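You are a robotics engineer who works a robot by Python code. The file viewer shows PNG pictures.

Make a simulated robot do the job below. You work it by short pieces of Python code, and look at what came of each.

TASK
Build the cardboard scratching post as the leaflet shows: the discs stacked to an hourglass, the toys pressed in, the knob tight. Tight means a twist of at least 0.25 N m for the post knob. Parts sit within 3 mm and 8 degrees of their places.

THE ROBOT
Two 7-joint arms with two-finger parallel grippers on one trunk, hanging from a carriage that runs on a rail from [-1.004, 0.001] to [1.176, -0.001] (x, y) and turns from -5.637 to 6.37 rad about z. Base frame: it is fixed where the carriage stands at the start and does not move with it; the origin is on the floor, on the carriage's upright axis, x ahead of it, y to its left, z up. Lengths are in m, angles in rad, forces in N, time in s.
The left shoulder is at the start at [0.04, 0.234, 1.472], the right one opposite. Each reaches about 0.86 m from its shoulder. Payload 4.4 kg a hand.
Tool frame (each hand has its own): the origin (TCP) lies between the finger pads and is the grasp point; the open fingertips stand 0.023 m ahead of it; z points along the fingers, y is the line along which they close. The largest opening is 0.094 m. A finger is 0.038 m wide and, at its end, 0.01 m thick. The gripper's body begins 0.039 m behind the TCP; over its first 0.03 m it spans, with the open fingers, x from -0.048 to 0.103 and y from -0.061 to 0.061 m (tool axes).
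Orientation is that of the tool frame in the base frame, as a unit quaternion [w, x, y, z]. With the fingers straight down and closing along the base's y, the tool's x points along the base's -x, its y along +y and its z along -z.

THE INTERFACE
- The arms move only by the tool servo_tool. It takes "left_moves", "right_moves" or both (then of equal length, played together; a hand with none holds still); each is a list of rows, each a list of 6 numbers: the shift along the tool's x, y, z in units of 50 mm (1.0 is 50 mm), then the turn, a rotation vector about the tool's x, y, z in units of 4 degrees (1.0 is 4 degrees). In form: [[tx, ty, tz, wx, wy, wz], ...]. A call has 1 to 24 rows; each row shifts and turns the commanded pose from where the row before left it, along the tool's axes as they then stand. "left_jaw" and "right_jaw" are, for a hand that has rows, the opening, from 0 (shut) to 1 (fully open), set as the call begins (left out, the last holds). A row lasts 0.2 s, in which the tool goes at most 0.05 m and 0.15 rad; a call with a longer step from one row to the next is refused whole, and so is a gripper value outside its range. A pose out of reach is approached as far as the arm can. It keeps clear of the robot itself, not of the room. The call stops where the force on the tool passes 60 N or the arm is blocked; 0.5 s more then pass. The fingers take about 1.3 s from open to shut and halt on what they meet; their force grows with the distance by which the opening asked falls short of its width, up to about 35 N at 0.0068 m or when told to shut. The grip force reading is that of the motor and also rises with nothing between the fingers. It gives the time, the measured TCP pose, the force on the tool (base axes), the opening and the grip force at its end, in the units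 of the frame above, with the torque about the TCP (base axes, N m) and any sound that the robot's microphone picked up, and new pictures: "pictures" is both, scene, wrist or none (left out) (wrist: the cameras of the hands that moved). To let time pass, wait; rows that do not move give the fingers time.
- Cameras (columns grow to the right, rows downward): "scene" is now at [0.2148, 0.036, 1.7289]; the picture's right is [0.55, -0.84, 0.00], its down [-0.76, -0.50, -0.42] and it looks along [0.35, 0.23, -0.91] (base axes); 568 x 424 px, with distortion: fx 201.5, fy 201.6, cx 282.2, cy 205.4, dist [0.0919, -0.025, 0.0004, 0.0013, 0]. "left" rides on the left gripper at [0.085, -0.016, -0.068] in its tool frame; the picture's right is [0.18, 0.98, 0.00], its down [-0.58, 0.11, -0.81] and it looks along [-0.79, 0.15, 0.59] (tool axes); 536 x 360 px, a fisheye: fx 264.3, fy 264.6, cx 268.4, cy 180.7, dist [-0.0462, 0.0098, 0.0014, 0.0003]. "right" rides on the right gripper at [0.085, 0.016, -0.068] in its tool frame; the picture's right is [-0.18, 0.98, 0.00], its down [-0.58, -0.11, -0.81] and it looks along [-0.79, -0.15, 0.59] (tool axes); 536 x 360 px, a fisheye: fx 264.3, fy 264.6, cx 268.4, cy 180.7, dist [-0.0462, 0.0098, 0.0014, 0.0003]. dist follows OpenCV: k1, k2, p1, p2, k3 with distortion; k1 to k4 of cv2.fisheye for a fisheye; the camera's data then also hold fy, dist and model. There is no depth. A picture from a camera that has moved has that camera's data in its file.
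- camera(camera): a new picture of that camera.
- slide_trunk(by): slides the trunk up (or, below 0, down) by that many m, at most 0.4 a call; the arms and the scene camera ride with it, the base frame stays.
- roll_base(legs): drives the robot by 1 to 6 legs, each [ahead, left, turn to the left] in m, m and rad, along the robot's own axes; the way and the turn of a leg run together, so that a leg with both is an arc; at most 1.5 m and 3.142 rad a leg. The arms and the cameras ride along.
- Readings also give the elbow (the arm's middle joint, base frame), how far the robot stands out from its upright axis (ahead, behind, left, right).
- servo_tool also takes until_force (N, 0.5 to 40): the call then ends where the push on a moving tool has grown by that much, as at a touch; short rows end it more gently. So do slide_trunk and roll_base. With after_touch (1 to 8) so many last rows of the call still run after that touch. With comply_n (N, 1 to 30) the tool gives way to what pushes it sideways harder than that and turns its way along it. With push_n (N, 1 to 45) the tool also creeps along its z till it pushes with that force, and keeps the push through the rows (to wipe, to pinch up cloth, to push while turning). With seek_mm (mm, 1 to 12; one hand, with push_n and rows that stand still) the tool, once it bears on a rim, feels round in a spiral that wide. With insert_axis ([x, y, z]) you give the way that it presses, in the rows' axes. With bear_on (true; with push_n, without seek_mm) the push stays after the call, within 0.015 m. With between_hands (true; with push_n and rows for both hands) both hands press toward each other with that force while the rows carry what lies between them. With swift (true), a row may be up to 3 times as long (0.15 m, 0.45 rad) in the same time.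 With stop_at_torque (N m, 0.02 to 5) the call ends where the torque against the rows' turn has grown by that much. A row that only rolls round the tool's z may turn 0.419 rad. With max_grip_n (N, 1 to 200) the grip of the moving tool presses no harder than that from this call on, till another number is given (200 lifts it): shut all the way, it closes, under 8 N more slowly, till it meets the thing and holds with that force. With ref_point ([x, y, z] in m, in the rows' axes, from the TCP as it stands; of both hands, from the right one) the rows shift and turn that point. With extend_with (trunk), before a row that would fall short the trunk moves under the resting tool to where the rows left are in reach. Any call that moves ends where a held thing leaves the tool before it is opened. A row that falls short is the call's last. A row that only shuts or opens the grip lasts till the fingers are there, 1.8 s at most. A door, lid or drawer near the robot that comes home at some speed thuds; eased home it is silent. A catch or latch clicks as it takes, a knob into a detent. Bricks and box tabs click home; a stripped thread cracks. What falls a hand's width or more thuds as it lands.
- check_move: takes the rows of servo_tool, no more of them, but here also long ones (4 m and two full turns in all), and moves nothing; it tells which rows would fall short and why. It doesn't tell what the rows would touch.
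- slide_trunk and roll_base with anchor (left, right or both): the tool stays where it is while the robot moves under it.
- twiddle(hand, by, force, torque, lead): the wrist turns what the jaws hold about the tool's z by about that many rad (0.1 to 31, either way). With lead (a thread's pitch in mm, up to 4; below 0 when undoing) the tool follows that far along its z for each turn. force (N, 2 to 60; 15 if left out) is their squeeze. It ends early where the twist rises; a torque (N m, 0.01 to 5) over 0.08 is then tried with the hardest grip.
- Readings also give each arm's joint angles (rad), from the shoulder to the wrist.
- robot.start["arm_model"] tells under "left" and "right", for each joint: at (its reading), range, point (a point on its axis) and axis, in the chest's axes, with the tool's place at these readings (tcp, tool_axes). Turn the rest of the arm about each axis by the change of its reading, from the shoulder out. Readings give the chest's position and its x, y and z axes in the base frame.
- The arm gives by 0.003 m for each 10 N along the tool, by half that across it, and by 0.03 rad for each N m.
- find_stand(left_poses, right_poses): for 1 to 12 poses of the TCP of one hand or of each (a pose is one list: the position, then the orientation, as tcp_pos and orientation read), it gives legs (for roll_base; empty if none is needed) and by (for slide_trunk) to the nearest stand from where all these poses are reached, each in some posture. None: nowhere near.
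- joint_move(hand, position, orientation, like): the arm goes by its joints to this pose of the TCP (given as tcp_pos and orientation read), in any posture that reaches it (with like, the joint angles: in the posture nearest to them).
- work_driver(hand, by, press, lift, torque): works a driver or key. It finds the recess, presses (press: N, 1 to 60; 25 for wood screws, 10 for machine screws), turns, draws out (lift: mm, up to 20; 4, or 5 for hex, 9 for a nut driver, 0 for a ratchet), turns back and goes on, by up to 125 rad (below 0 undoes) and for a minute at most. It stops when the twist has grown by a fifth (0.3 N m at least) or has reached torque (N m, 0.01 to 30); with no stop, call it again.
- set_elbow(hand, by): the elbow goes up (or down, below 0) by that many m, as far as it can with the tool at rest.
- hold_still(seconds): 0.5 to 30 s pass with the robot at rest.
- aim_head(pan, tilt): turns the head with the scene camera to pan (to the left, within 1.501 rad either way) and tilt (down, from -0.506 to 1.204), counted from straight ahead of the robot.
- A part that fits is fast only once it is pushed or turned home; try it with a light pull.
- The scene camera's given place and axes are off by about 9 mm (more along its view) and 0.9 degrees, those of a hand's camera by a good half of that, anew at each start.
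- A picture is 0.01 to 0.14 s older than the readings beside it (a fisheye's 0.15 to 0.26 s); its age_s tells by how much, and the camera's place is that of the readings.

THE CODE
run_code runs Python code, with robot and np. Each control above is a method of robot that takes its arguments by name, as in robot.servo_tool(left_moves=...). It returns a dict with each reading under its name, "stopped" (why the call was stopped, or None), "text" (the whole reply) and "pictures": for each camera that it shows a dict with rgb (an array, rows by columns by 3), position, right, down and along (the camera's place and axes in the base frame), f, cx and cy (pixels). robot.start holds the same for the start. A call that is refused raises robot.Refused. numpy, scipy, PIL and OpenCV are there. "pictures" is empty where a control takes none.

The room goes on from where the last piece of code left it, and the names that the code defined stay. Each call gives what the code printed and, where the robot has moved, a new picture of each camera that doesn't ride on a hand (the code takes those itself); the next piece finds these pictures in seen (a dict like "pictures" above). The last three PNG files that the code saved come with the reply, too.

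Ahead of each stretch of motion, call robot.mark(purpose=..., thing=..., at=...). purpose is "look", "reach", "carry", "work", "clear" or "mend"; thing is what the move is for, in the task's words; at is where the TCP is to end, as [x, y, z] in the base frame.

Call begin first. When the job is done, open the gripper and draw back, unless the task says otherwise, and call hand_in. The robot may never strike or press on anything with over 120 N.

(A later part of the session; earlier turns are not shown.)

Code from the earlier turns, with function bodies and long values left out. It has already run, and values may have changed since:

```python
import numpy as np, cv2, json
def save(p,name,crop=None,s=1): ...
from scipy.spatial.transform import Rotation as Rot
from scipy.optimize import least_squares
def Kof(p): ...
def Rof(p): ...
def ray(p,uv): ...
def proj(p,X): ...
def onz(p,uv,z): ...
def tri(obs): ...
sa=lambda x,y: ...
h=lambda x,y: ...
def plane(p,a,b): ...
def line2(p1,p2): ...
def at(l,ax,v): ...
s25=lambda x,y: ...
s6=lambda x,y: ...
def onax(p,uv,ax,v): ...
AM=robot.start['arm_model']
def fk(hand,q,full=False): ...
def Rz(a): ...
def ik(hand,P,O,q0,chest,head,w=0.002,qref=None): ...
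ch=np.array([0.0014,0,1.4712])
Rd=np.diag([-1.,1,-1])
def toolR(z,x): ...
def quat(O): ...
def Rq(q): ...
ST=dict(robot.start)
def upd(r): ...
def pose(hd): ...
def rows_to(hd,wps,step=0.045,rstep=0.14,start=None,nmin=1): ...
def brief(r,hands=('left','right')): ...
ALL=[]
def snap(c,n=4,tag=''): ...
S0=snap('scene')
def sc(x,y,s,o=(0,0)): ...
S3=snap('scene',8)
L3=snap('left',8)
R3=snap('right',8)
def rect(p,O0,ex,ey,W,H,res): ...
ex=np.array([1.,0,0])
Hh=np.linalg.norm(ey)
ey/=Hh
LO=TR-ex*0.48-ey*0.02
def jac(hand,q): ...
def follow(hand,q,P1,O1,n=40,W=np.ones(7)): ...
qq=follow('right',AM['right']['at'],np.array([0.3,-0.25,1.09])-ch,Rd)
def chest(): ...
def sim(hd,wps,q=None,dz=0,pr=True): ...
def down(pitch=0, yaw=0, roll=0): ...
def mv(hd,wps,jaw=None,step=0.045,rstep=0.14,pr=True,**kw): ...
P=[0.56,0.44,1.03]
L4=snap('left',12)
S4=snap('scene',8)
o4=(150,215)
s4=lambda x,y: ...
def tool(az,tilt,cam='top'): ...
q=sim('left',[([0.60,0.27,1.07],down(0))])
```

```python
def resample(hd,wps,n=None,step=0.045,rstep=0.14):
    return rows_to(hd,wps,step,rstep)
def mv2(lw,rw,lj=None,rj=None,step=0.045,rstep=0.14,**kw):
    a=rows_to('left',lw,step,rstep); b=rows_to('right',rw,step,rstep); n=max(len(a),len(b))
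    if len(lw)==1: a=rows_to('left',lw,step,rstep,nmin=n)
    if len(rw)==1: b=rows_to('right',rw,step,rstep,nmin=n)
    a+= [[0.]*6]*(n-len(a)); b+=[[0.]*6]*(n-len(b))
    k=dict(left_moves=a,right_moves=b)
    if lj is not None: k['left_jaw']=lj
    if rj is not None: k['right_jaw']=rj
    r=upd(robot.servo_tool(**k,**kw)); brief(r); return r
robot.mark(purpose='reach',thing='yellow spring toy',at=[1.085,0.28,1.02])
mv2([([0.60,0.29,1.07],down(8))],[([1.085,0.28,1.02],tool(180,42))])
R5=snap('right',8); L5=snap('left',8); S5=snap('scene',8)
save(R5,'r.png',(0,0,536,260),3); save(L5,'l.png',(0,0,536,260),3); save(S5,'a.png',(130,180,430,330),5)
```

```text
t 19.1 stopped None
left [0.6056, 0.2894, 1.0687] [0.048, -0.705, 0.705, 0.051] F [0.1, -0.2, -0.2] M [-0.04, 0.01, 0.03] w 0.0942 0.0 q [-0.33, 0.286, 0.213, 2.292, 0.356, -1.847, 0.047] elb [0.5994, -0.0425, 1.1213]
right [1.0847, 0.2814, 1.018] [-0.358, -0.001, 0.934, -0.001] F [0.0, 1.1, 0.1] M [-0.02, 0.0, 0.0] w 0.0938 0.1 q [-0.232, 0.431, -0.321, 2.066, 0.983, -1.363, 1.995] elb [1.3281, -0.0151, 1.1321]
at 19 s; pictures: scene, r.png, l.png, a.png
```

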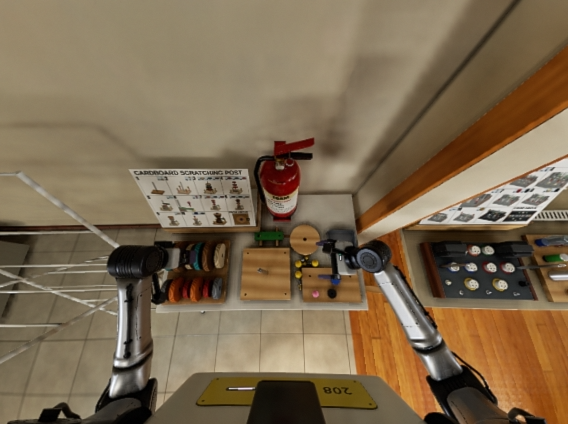

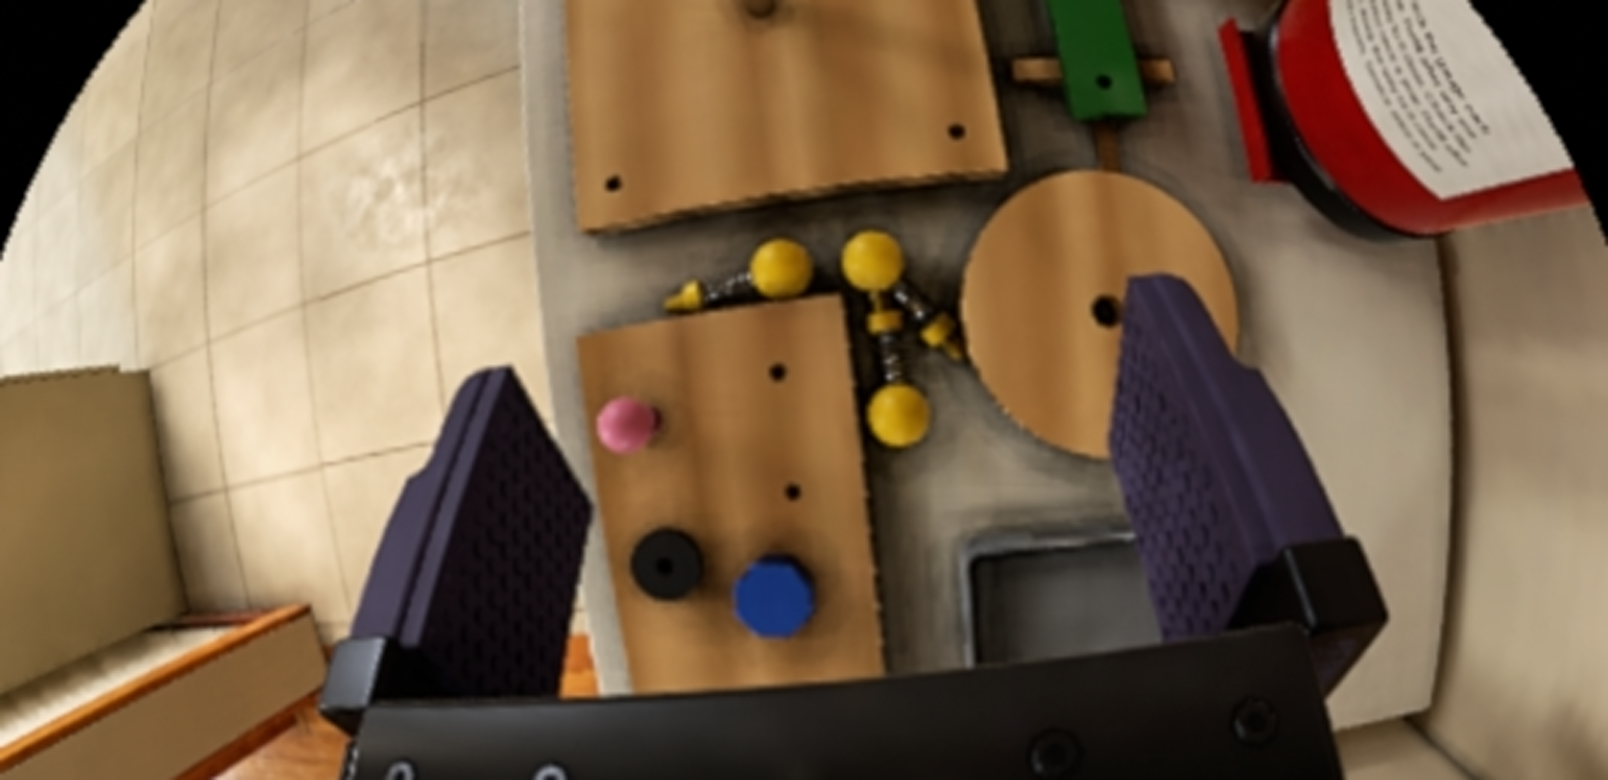

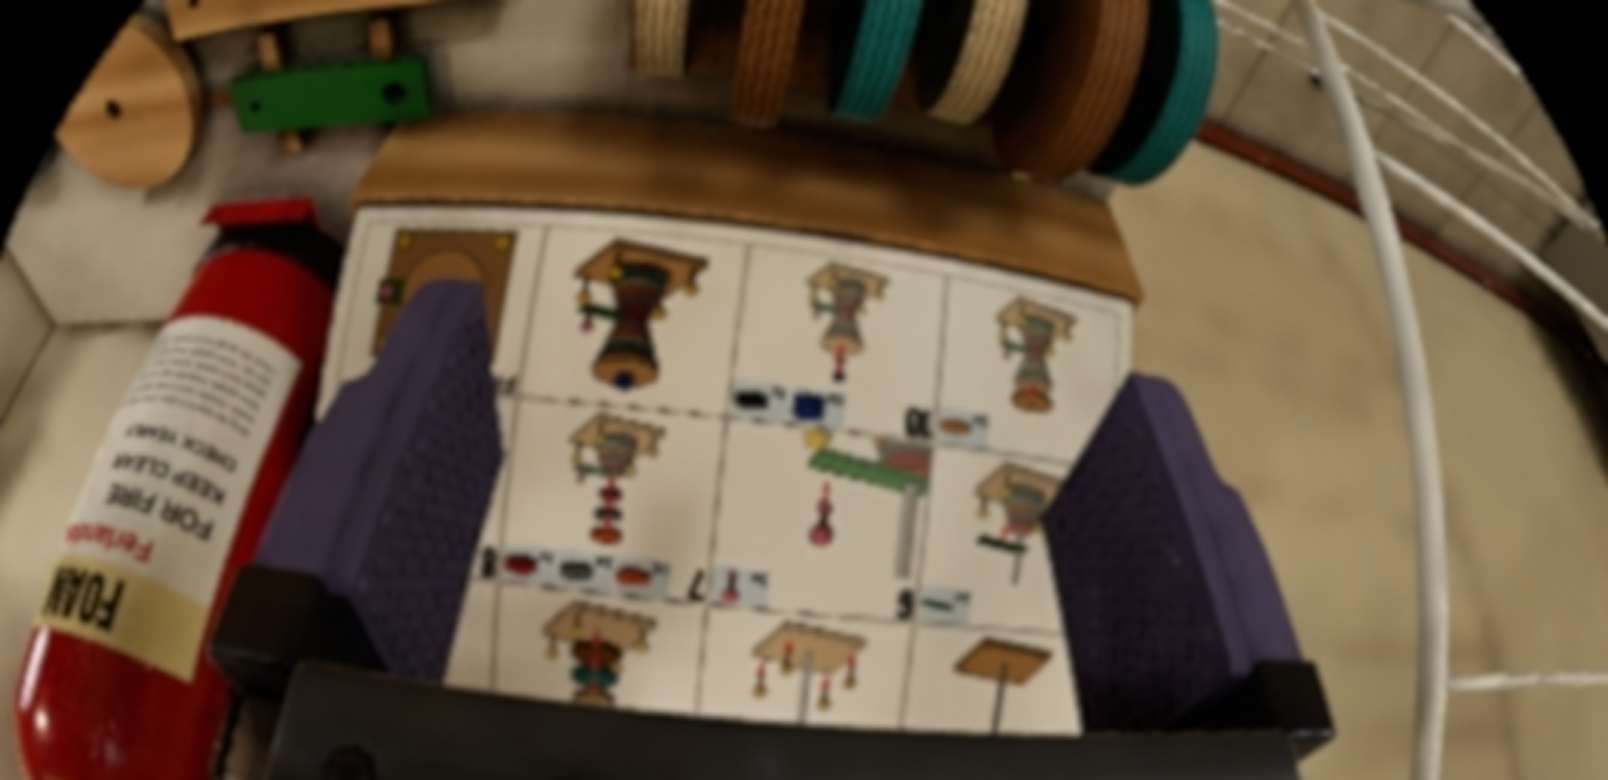

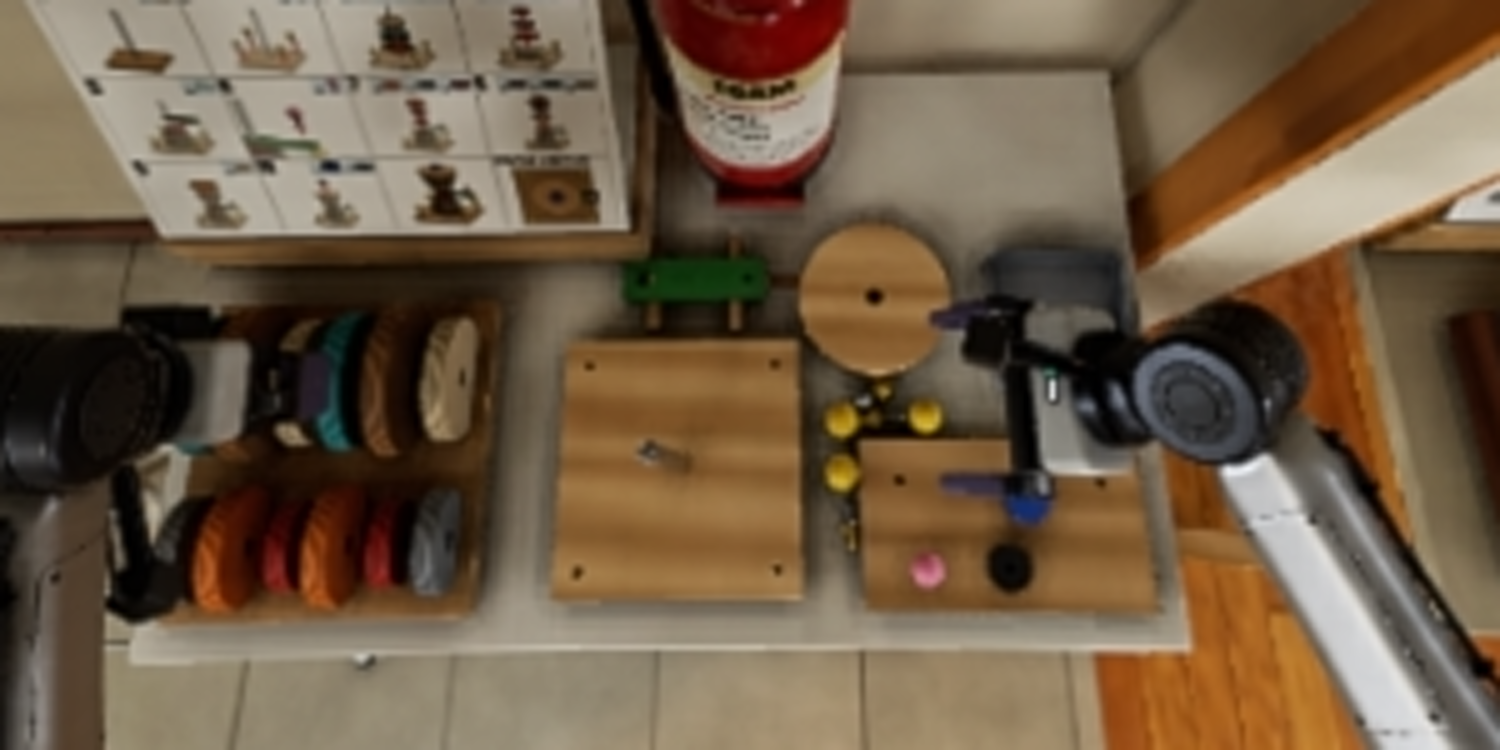

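```python
robot.mark(purpose='reach',thing='yellow spring toy',at=[1.085,0.28,0.90])
r=upd(robot.slide_trunk(by=-0.12)); brief(r); print(ST['chest position'])
R6=snap('right',8); L6=snap('left',8); S6=snap('scene',8)
save(R6,'r.png',(0,0,536,260),3); save(L6,'l.png',(0,0,536,260),3); save(S6,'a.png',(130,180,430,330),5)
```

```text
t 21.1 stopped None
left [0.6043, 0.2904, 0.9496] [0.047, -0.705, 0.705, 0.051] F [-0.5, 0.3, 0.2] M [0.0, -0.04, 0.02] w 0.0942 0.0 q [-0.328, 0.276, 0.216, 2.288, 0.347, -1.847, 0.035] elb [0.6017, -0.0419, 1.0027]
right [1.0854, 0.2801, 0.8979] [-0.358, -0.003, 0.934, 0.0] F [0.0, 0.1, -0.3] M [-0.03, 0.03, -0.02] w 0.0938 0.1 q [-0.234, 0.429, -0.318, 2.065, 0.981, -1.365, 1.988] elb [1.3277, -0.0163, 1.0098]
[0.9458, -0.0009, 1.3532]
at 21 s; pictures: scene, r.png, l.png, a.png
```

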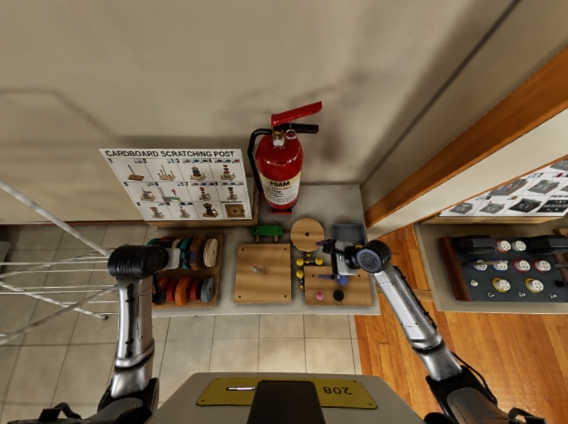

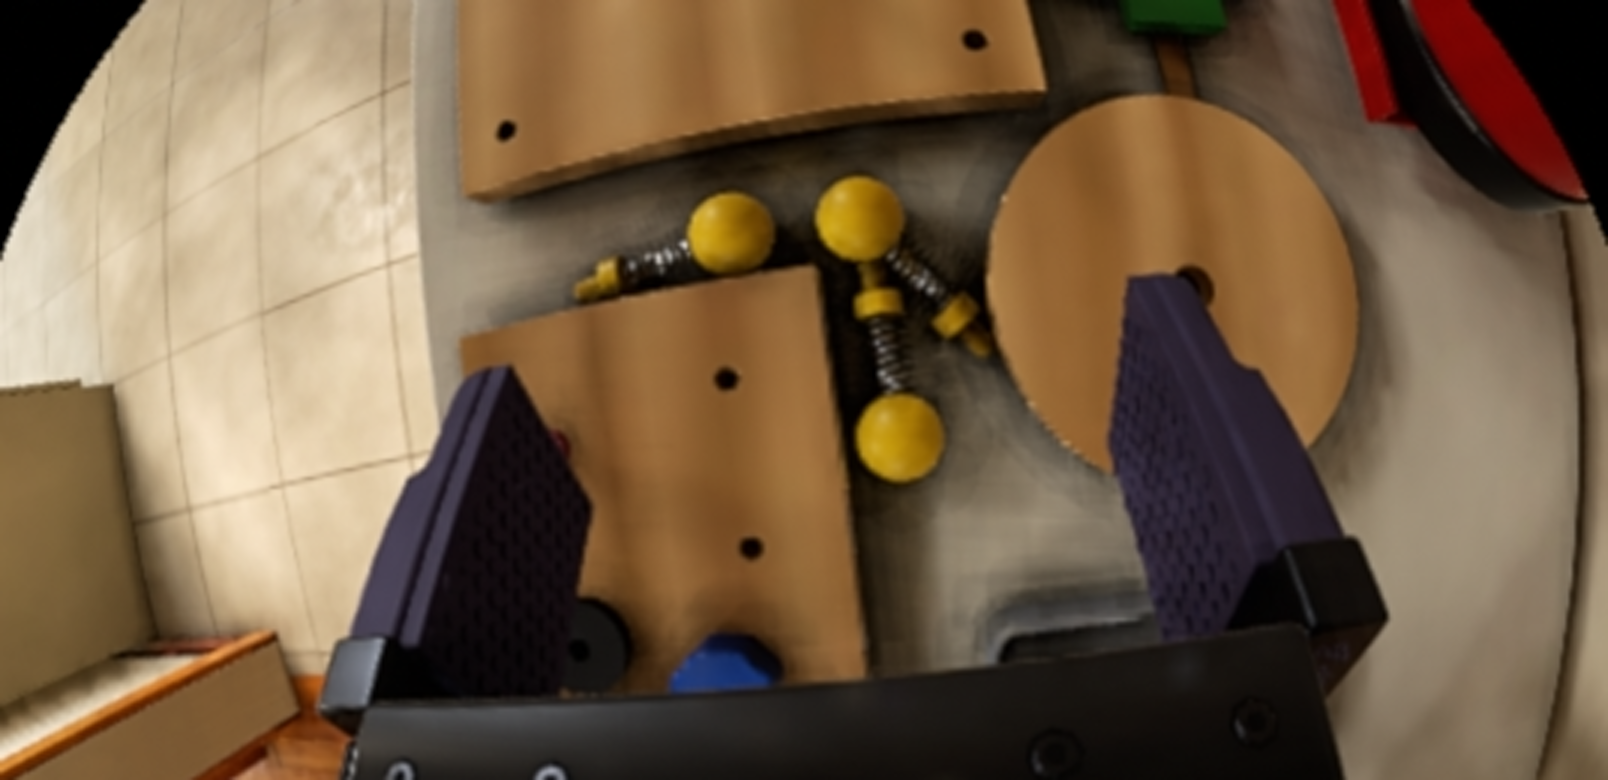

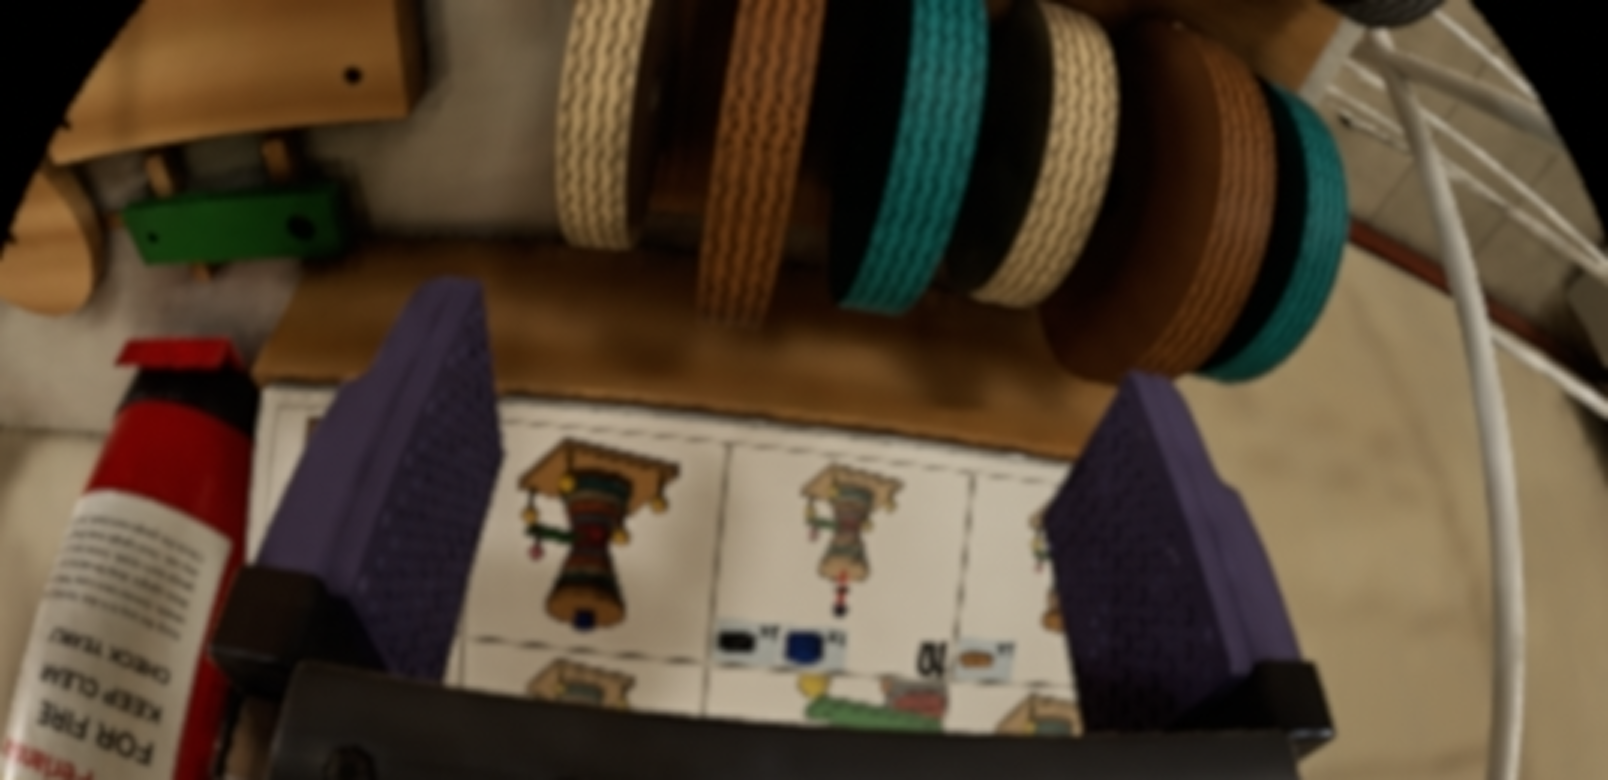

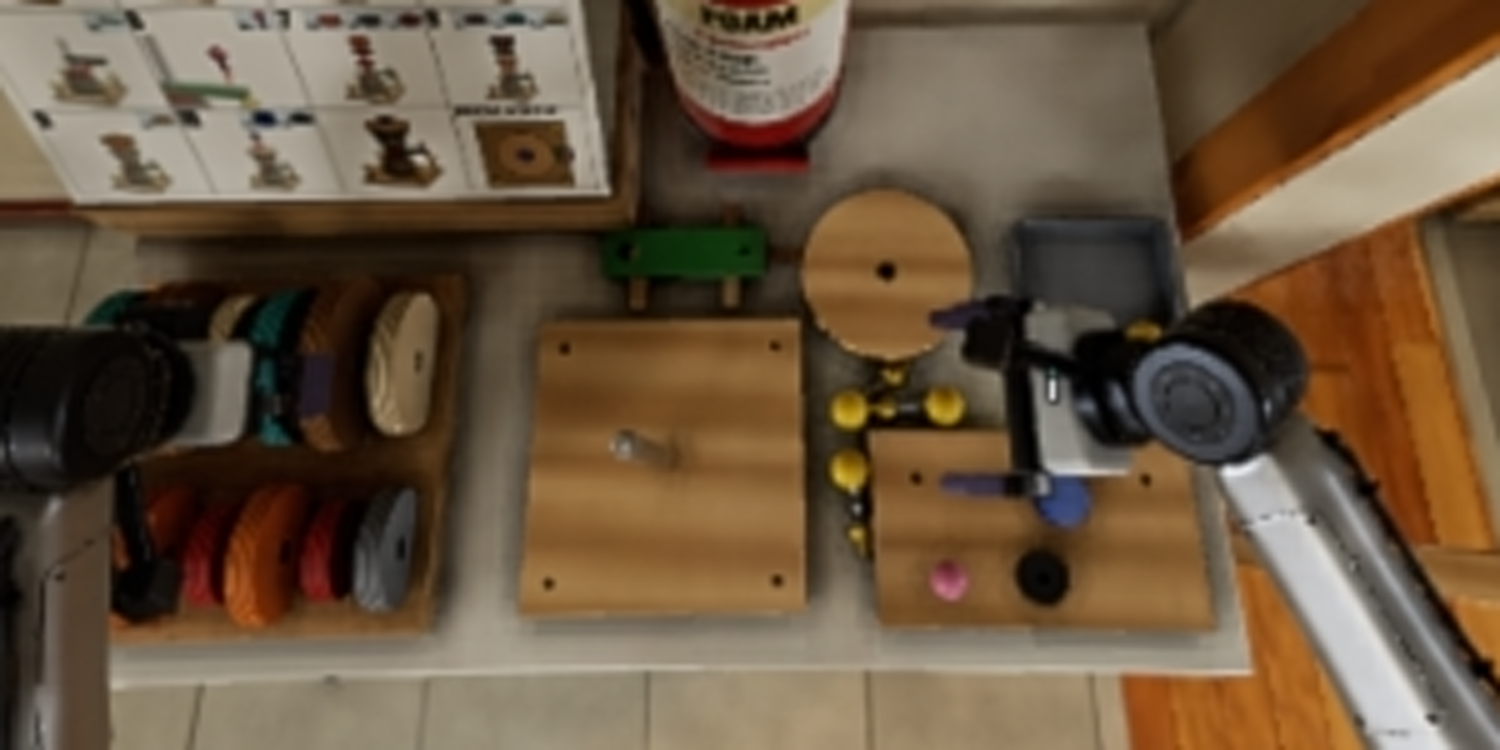

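```python
def local(p):
    """camera data in the tool frame"""
    q=dict(p); O=p['O']; q['position']=O.T@(p['position']-p['tcp'])
    for k in('right','down','along'): q[k]=O.T@p[k]
    return q
for p,obs in((R6,[(510,368),(591,505),(1130,278),(1110,440)]),(L6,[(481,281),(503,455),(1130,372),(1043,515)])):
    q=local(p); print(q['position'],q['right'],q['along'])
    for X,uv in zip([(.019,-.047,.023),(-.019,-.047,.023),(.019,.047,.023),(-.019,.047,.023)],obs):
        print(X,proj(q,X),sc(*uv,3),onax(q,sc(*uv,3),1,X[1]))
def blob(p,uv,r=4,mode='dark'):
    im=p['rgb'].astype(float); u,v=uv
    for it in range(3):
        x0,y0=int(round(u)),int(round(v)); R_=int(np.ceil(r))+2
        ys,xs=np.mgrid[max(0,y0-R_):min(im.shape[0],y0+R_+1),max(0,x0-R_):min(im.shape[1],x0+R_+1)]
        w=im[ys,xs]; d=np.hypot(xs-u,ys-v)
        if mode=='dark': g=-w.max(2)
        elif mode=='yellow': g=np.clip((w[...,0]+w[...,1])/2-w[...,2],0,None)/(w.max(2)+15)
        elif mode=='pink': g=(w[...,2]+w[...,0]*0.2-w[...,1]*1.2)/(w.max(2)+15)
        bg=np.median(g[(d>r)&(d<r+2)]); pk=np.percentile(g[d<r*0.6],70)
        k=np.clip(((g-bg)/(pk-bg)-0.3)/0.4,0,1)*(d<=r)
        u,v=(k*xs).sum()/k.sum(),(k*ys).sum()/k.sum()
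    blob.r=np.sqrt(k.sum()/np.pi)
    return np.array([u,v])
OBS=[]  # (pic, name, uv, sigma)
def add(p,s,o,d,r=None,mode='dark',sig=None):
    for n,uv in d.items():
        uv=np.array(sc(*uv,s,o))
        if r: uv2=blob(p,uv,r,mode); 
        else: uv2=uv
        if np.linalg.norm(uv2-uv)>1.5: print('moved',p['id'],n,uv2-uv)
        OBS.append((p,n,uv2,sig or (0.3 if r else 0.7)))
z0=(0,0)
add(R6,3,z0,dict(FR=(506,130),BR=(974,40),H1=(726,378),H2=(750,548)),6.5)
add(R6,3,z0,dict(A=(731,233),B=(860,218),C=(899,437)),16,'yellow',0.5)
add(R6,3,z0,dict(pFR=(465,194),pBR=(1045,88),bFL=(460,339),bBL=(816,266),e1=(1369,121),gc1=(1125,22),gc2=(1226,16),W=(579,650)))
add(R5,3,z0,dict(FR=(613,183),BR=(956,131),H1=(777,371),H2=(793,491),G2=(1103,81)),5)
add(R5,3,z0,dict(RH=(1105,310)),6.5)
add(R5,3,z0,dict(A=(781,268),B=(872,260),C=(898,415)),11.5,'yellow',0.5)
add(R5,3,z0,dict(pFR=(583,230),pBR=(1007,170),bFL=(577,338),bBL=(840,295),e1=(1254,181),e2=(1220,25),W=(664,566),PK=(626,424),KN=(773,599),tBR=(1430,710)))
add(R3,2.5,z0,dict(BR=(1052,20),BL=(1229,48),G2=(1071,119)),4.5)
add(R3,2.5,z0,dict(RH=(927,96)),6.5)
add(R3,2.5,z0,dict(pBR=(1024,44),pBL=(1243,71),e1=(1003,205),e2=(1101,205),tBR=(636,354),lBR=(1208,208),D=(604,55),G1=(1171,127)))
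add(L6,3,z0,dict(BL=(352,75),G2=(153,237)),5)
add(L6,3,z0,dict(pBL=(410,117),pBR=(54,164),e1=(120,345),e2=(228,340),lBR=(263,385),G1=(300,226)))
add(L5,3,z0,dict(G2=(255,106),RH=(114,107)),4.5)
add(L5,3,z0,dict(pBR=(176,39),e1=(210,206),e2=(309,200),lBR=(357,208),lBL=(1137,302),G1=(394,92),tBR=(55,325)))
add(L3,2.5,z0,dict(G2=(370,45),RH=(221,42)),5)
add(L3,2.5,z0,dict(e1=(311,131),e2=(414,129),lBR=(494,141),lBL=(1078,260),G1=(512,43),tBR=(120,236)))
o5=(130,180)
add(S6,5,o5,dict(FL=(548,583),FR=(777,580),BL=(564,348),BR=(775,345),H1=(916,477),H4=(1146,480),RH=(886,270),G2=(745,249)),2.2)
add(S6,5,o5,dict(A=(849,469),B=(849,409),C=(944,406),PK=(948,580),W=(1043,577),pFR=(806,608),pFL=(520,611),pBL=(540,323),pBR=(800,320),bFL=(879,623),bBL=(872,431),tBR=(1147,22),tFR=(1252,668),lBR=(609,193),lBL=(76,202),RT=(622,444)),sig=0.5)
add(S4,6,o4,dict(FL=(573,476),FR=(812,472),BL=(587,230),BR=(810,227),H1=(958,366),H2=(1038,366),H4=(1200,369),RH=(928,145),G2=(777,124)),2.2)
add(S4,6,o4,dict(A=(890,357),B=(890,293),C=(990,290),PK=(993,473),W=(1090,470),KN=(1112,388),pFR=(843,507),pFL=(543,508),pBL=(561,200),pBR=(838,199),bFL=(920,520),bBL=(912,318),tFR=(1308,568),lBR=(634,68),RT=(655,332)),sig=0.5)
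def adj(p,m,dv=None):
    """apply mount correction m (camera axes: shift, turn) and a per-view offset dv (base axes)"""
    q=dict(p); Rc=Rof(p); R2=Rc@Rot.from_rotvec(m[3:]).as_matrix(); pos=p['position']+Rc@m[:3]
    if dv is not None: pos=pos+dv[:3]; R2=Rot.from_rotvec(dv[3:]).as_matrix()@R2
    q['position']=pos; q['right'],q['down'],q['along']=R2.T; return q
MNT={c:np.zeros(6) for c in('scene','left','right')}; PT={}; DV={}
FOBS=[]  # features in the tool frame: (pic, X(with free params), uv)
def BA(cons=None,pr=True):
    names=sorted({o[1] for o in OBS}); views=sorted({o[0]['id'] for o in OBS})
    names=[n for n in names if sum(o[1]==n for o in OBS)>=2]
    for n in names:
        if n not in PT: PT[n]=tri([(adj(o[0],MNT[o[0]['cam']]),o[2]) for o in OBS if o[1]==n])[0]
    cams=['scene','left','right']; ni={n:i for i,n in enumerate(names)}
    x0=np.r_[np.concatenate([MNT[c] for c in cams]),np.concatenate([DV.get(v,np.zeros(6)) for v in views]),np.concatenate([PT[n] for n in names])]
    byv={v:[o for o in OBS if o[0]['id']==v and o[1] in ni] for v in views}
    def un(x): return x[:18].reshape(3,6),x[18:18+6*len(views)].reshape(-1,6),x[18+6*len(views):].reshape(-1,3)
    def f(x,det=False):
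        M,D,X=un(x); res=[]; dd=[]
        for i,v in enumerate(views):
            p=ALL[v]; q=adj(p,M[cams.index(p['cam'])],D[i]); ob=byv[v]
            e=proj(q,X[[ni[o[1]] for o in ob]])-np.array([o[2] for o in ob])
            res.append((e/np.array([o[3] for o in ob])[:,None]).ravel()); dd+=[(v,o[1],ee) for o,ee in zip(ob,e)]
        res.append((M/np.array([[.006]*3+[.01]*3,[.0035]*3+[.006]*3,[.0035]*3+[.006]*3])).ravel())
        res.append((D/np.array([.0007]*3+[.002]*3)).ravel())
        Xd={n:X[i] for n,i in ni.items()}
        if cons: res.append(np.array(cons(Xd,dict(zip(cams,M)))))
        return dd if det else np.concatenate(res)
    s=least_squares(f,x0,loss='soft_l1',f_scale=2,x_scale=0.001)
    M,D,X=un(s.x)
    for c,m in zip(cams,M): MNT[c]=m
    for v,d in zip(views,D): DV[v]=d
    for n,x in zip(names,X): PT[n]=x
    sd=np.sqrt(np.diag(np.linalg.inv(s.jac.T@s.jac))); Ms,Ds,Xs=un(sd)
    if pr:
        print('cost',s.cost,len(s.fun))
        for c,m,ms in zip(cams,M,Ms): print(c,m,'+-',ms)
        for n,x,xs in zip(names,X,Xs): print(n,x,np.round(xs*1000,1))
        print([(v,n,np.round(e,1)) for v,n,e in f(s.x,True) if np.abs(e).max()>1.2])
        print({v:np.round(d*1000,1) for v,d in zip(views,D)})
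def cons1(X,M):
    zs=[X[n][2] for n in('FL','FR','BL','BR','pFL','pFR','pBL','pBR')]; zb=[X[n][2] for n in('H1','H2','H4','bFL','bBL')]; za=[X[n][2] for n in 'ABC']
    return np.r_[(zs-np.mean(zs))/.0003,(zb-np.mean(zb))/.0003,(za-np.mean(za))/.0005,(X['tBR'][2]-X['tFR'][2])/.0005]
BA(cons1)
```

```text
[ 0.0862  0.0179 -0.0676] [-0.1854  0.9827 -0.0008] [-0.7923 -0.149   0.5915]
(0.019, -0.047, 0.023) [161.1314 124.6133] (169.66666666666666, 122.33333333333333) [ 0.0136 -0.047   0.0305]
(-0.019, -0.047, 0.023) [191.0099 172.3559] (196.66666666666666, 168.0) [-0.0244 -0.047   0.0305]
(0.019, 0.047, 0.023) [364.1748  93.4931] (376.3333333333333, 92.33333333333333) [0.0301 0.047  0.0082]
(-0.019, 0.047, 0.023) [359.2771 151.9757] (369.6666666666667, 146.33333333333334) [0.0008 0.047  0.0086]
[ 0.0865 -0.0135 -0.0661] [0.1842 0.9829 0.0017] [-0.7939  0.1479  0.5898]
(0.019, -0.047, 0.023) [162.3731  95.0358] (160.0, 93.33333333333333) [ 0.0219 -0.047   0.0203]
(-0.019, -0.047, 0.023) [169.3617 153.1847] (167.33333333333334, 151.33333333333334) [-0.0147 -0.047   0.0204]
(0.019, 0.047, 0.023) [368.8039 124.8822] (376.3333333333333, 123.66666666666667) [0.0243 0.047  0.0182]
(-0.019, 0.047, 0.023) [339.4195 173.3301] (347.3333333333333, 171.33333333333334) [-0.0101  0.047   0.0176]
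cost 41.03740514996443 315
scene [ 0.0013  0.0049 -0.0002 -0.0173 -0.0157 -0.0009] +- [0.0045 0.0053 0.0035 0.0059 0.0049 0.0044]
left [ 0.0015 -0.0009  0.0031 -0.0026 -0.0026  0.0058] +- [0.0025 0.0024 0.0024 0.0046 0.004  0.0036]
right [-0.0032  0.0014 -0.0016 -0.0037  0.0038 -0.0043] +- [0.0017 0.0021 0.0022 0.0042 0.0034 0.0036]
A [1.0087 0.2413 0.732 ] [1.6 1.5 4.6]
B [1.0107 0.2868 0.732 ] [1.6 1.4 4.7]
BL [0.7722 0.3381 0.7422] [2.  1.6 2.9]
BR [0.9486 0.3377 0.7423] [1.5 1.4 2.9]
C [1.0887 0.29   0.732 ] [1.5 1.4 4.7]
FL [0.7725 0.1607 0.7423] [2.3 1.8 2.9]
FR [0.9485 0.1615 0.7423] [1.7 1.5 2.9]
G1 [0.8201 0.4184 0.7416] [2.1 1.9 3.2]
G2 [0.9227 0.4194 0.7412] [1.6 1.5 2.9]
H1 [1.0607 0.2346 0.7398] [1.5 1.4 3.7]
H2 [1.1206 0.2347 0.7398] [1.5 1.5 3.7]
H4 [1.2402 0.2332 0.7398] [2.1 2.  3.7]
KN [1.1712 0.22   0.753 ] [ 3.5  2.5 11.6]
PK [1.0756 0.1636 0.7703] [1.8 2.1 6.1]
RH [1.0456 0.4009 0.7445] [1.4 1.5 3.1]
RT [0.8549 0.2499 0.9522] [ 14.2   5.5 102.6]
W [1.1507 0.1649 0.7488] [2.  2.1 4.7]
bBL [1.0265 0.2702 0.7398] [1.5 1.5 3.7]
bFL [1.0267 0.1314 0.7398] [1.8 1.9 3.7]
e1 [0.9806 0.4896 0.7539] [1.6 1.9 3.2]
e2 [0.8903 0.4897 0.7545] [1.9 1.9 3.2]
lBL [0.3897 0.4496 0.8116] [5.6 4.4 6. ]
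lBR [0.8173 0.4504 0.812 ] [2.  1.9 2.9]
pBL [0.7492 0.3589 0.7423] [2.2 1.8 2.9]
pBR [0.9703 0.3592 0.7424] [1.5 1.4 2.9]
pFL [0.7522 0.1418 0.7423] [2.7 2.2 2.9]
pFR [0.9701 0.1416 0.7423] [1.8 1.7 2.9]
tBR [1.3057 0.6432 0.7207] [2.7 4.  4.8]
tFR [1.3042 0.1038 0.7207] [3.  2.5 4.9]
[(6, 'pBL', array([-0.2,  1.6]))]
{5: array([-0.1,  0. , -0.3, -0.6,  0.5,  0.1]), 6: array([ 0.1, -0. ,  0.2, -0.1,  0.2, -0.9]), 8: array([-0. , -0. ,  0. , -0.1,  0.2,  0.1]), 9: array([ 0.5,  0.3, -0.2,  0.9, -1.9, 11.3]), 10: array([-0.2,  0.2,  0.2,  1.2,  0.2, -0.2]), 12: array([-0.6, -0.3,  0.2, -0.2,  1.3, -3. ]), 13: array([ 0.3, -0.2, -0. , -0.3, -0.3, -0.5]), 14: array([ 0. , -0. , -0. , -0.4,  0.3,  0.1])}
at 21 s; pictures: none, as the robot has not moved
```

```python
for p in ALL:
    if p['cam']!='scene':
        q=local(p); print(p['id'],p['cam'],q['position'],q['right'],q['along'])
print(R5['position'],R5['right'],R5['down'],R6['position'],R6['right'],R6['down'])
r=robot.camera(camera='right'); print(r['text']); print({k:v for k,v in r.items() if k not in('pictures','text')})
def cal(p): return adj(p,MNT[p['cam']],DV.get(p['id']))
def ortho(p,x0,x1,y0,y1,z,res=0.0002,grid=0.01):
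    im=rect(cal(p),np.array([x0,y1,z]),np.array([1.,0,0]),np.array([0,-1.,0]),x1-x0,y1-y0,res).copy()
    if grid:
        for x in np.arange(np.ceil(x0/grid-1e-6)*grid,x1,grid):
            for y in np.arange(np.ceil(y0/grid-1e-6)*grid,y1,grid): cv2.circle(im,(int(round((x-x0)/res)),int(round((y1-y)/res))),1,(0,255,255),-1)
            cv2.putText(im,'%d'%round(x*100),(int((x-x0)/res)-10,12),0,0.4,(255,255,255),1)
        for y in np.arange(np.ceil(y0/grid-1e-6)*grid,y1,grid): cv2.putText(im,'%d'%round(y*100),(0,int((y1-y)/res)+4),0,0.4,(255,255,255),1)
    return im
save(ortho(R6,0.94,1.18,0.13,0.38,0.73),'a.png')
save(R6,'r.png',(170,40,350,170),8)
```

```text
1 left [ 0.0857 -0.0157 -0.067 ] [ 0.1817  0.9834 -0.0026] [-0.7929  0.1481  0.591 ]
3 left [ 0.0845 -0.0149 -0.0678] [ 0.1839  0.9829 -0.    ] [-0.793   0.1484  0.5908]
5 left [ 0.0854 -0.0183 -0.0668] [ 0.1844  0.9829 -0.0009] [-0.7909  0.1489  0.5935]
6 right [ 0.085   0.0162 -0.0665] [-0.1838  0.9829  0.0035] [-0.7928 -0.1504  0.5907]
7 left [ 0.086  -0.018  -0.0696] [ 0.1869  0.9823 -0.0017] [-0.7918  0.1517  0.5915]
9 right [ 0.0852  0.0163 -0.0676] [-0.1854  0.9826 -0.002 ] [-0.7908 -0.1482  0.5938]
10 left [ 0.0853 -0.0134 -0.0669] [0.1844 0.9828 0.0013] [-0.7929  0.1479  0.5912]
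12 right [ 0.0862  0.0179 -0.0676] [-0.1854  0.9827 -0.0008] [-0.7923 -0.149   0.5915]
13 left [ 0.0865 -0.0135 -0.0661] [0.1842 0.9829 0.0017] [-0.7939  0.1479  0.5898]
[1.0665 0.2978 1.1252] [ 0.1367  0.9828 -0.1236] [ 0.9719 -0.1089  0.2088] [1.0664 0.2977 1.0058] [ 0.1329  0.9837 -0.1212] [ 0.9718 -0.1053  0.2111]
taken
{'stopped': None, 'taken': ''}
at 21 s; pictures: a.png, r.png
```

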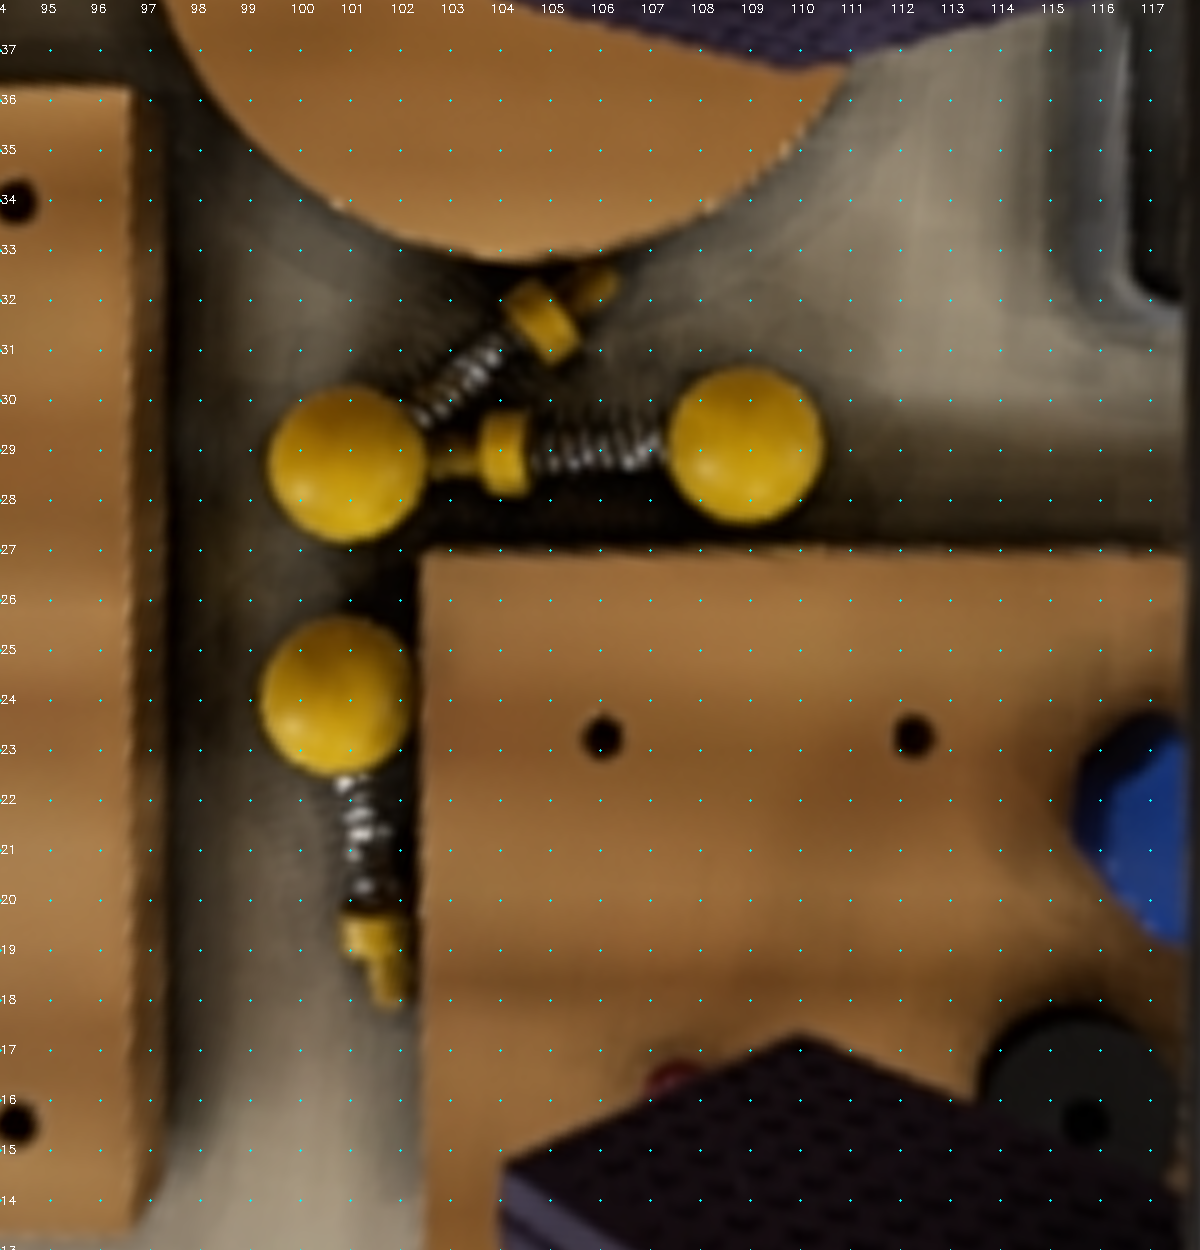

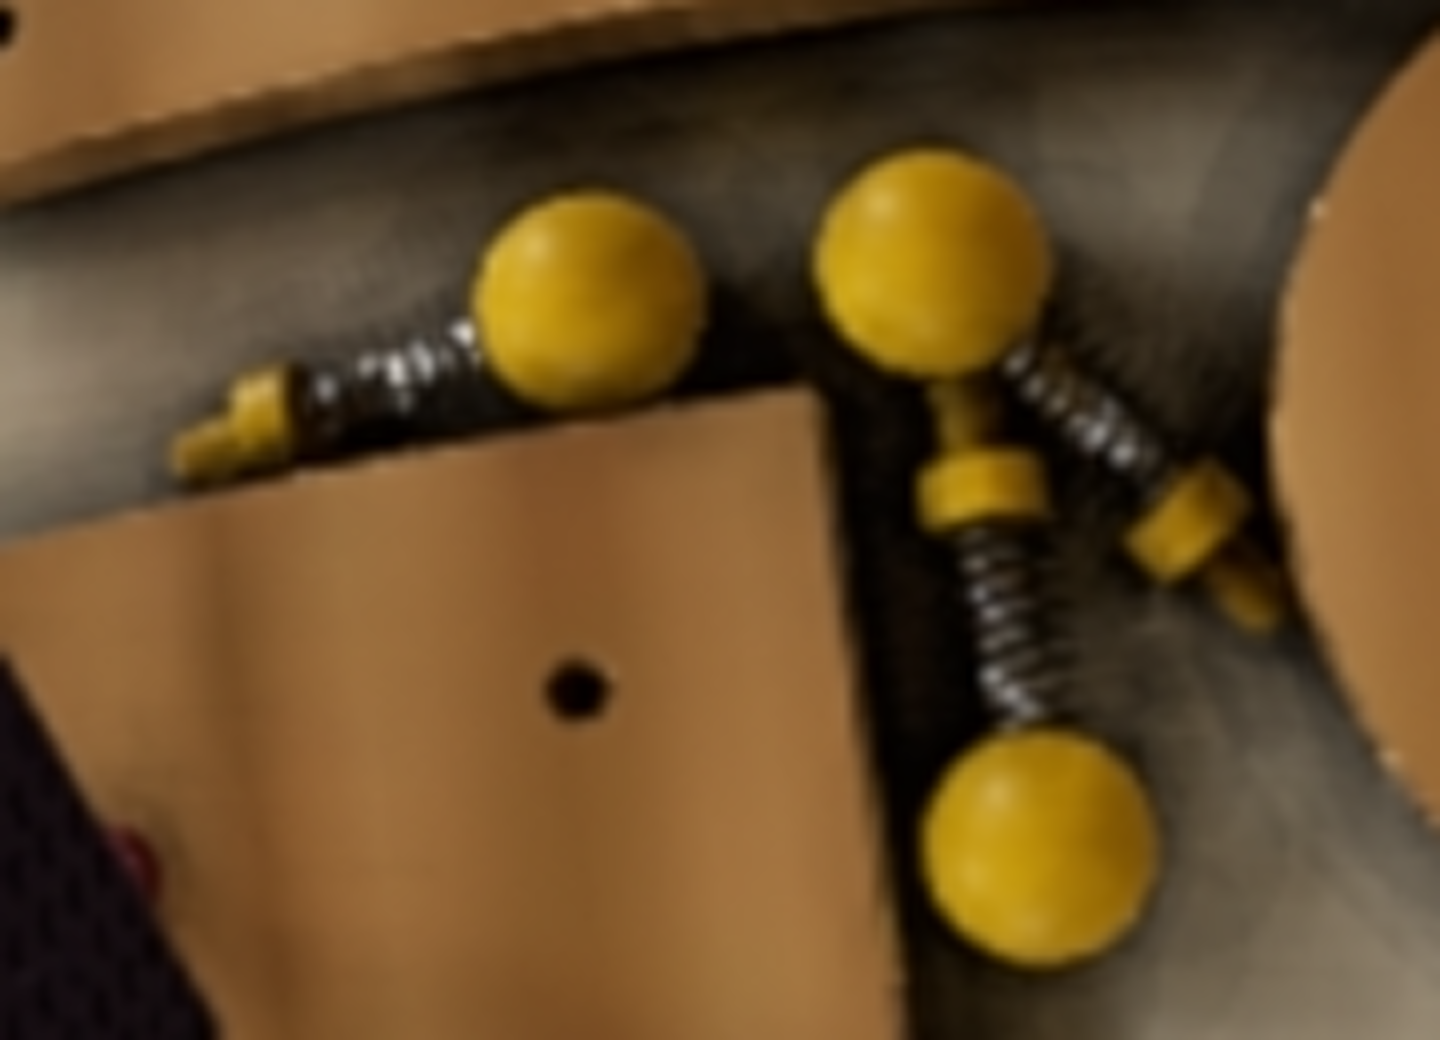

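```python
def boxlines(x,y,z):
    c=np.array([[a,b,d] for a in x for b in y for d in z]); return [(c[i],c[j]) for i in range(8) for j in range(i) if np.sum(c[i]!=c[j])==1]
def overlay(p,P,O,s=10,half=45,boxes=None,draw=True):
    q=cal(p); c=proj(q,P+O@np.array([0,0,-0.05])).round().astype(int); x0,y0=c-half
    im=cv2.convertScaleAbs(p['rgb'][y0:y0+2*half,x0:x0+2*half],alpha=1.8,beta=15); im=cv2.resize(im,None,fx=s,fy=s,interpolation=cv2.INTER_CUBIC)
    for bx,col in boxes:
        for a,b in boxlines(*bx):
            uv=(proj(q,np.array([P+O@a,P+O@b]))-[x0,y0]+.5)*s-.5
            cv2.line(im,tuple(uv[0].round().astype(int)),tuple(uv[1].round().astype(int)),col,1)
    return im
bx=[(((-.048,.103),(-.061,.061),(-.069,-.039)),(0,255,0)),(((-.019,.019),(-.047,.047),(0.0,.023)),(255,0,0))]
a=overlay(S6,L6['tcp'],L6['O'],8,45,bx); b=overlay(S3,R3['tcp'],R3['O'],8,45,bx)
save(np.hstack([a,b]),'a.png')
a=overlay(S3,L3['tcp'],L3['O'],8,45,bx); b=overlay(S6,R6['tcp'],R6['O'],8,45,bx)
save(np.hstack([a,b]),'b.png')
a=overlay(S4,L4['tcp'],L4['O'],8,45,bx); b=overlay(S0,np.array([0.3003,-0.2489,1.0904]),Rd,8,45,bx)
save(np.hstack([a,b]),'c.png')
```

```text
at 21 s; pictures: a.png, b.png, c.png
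```

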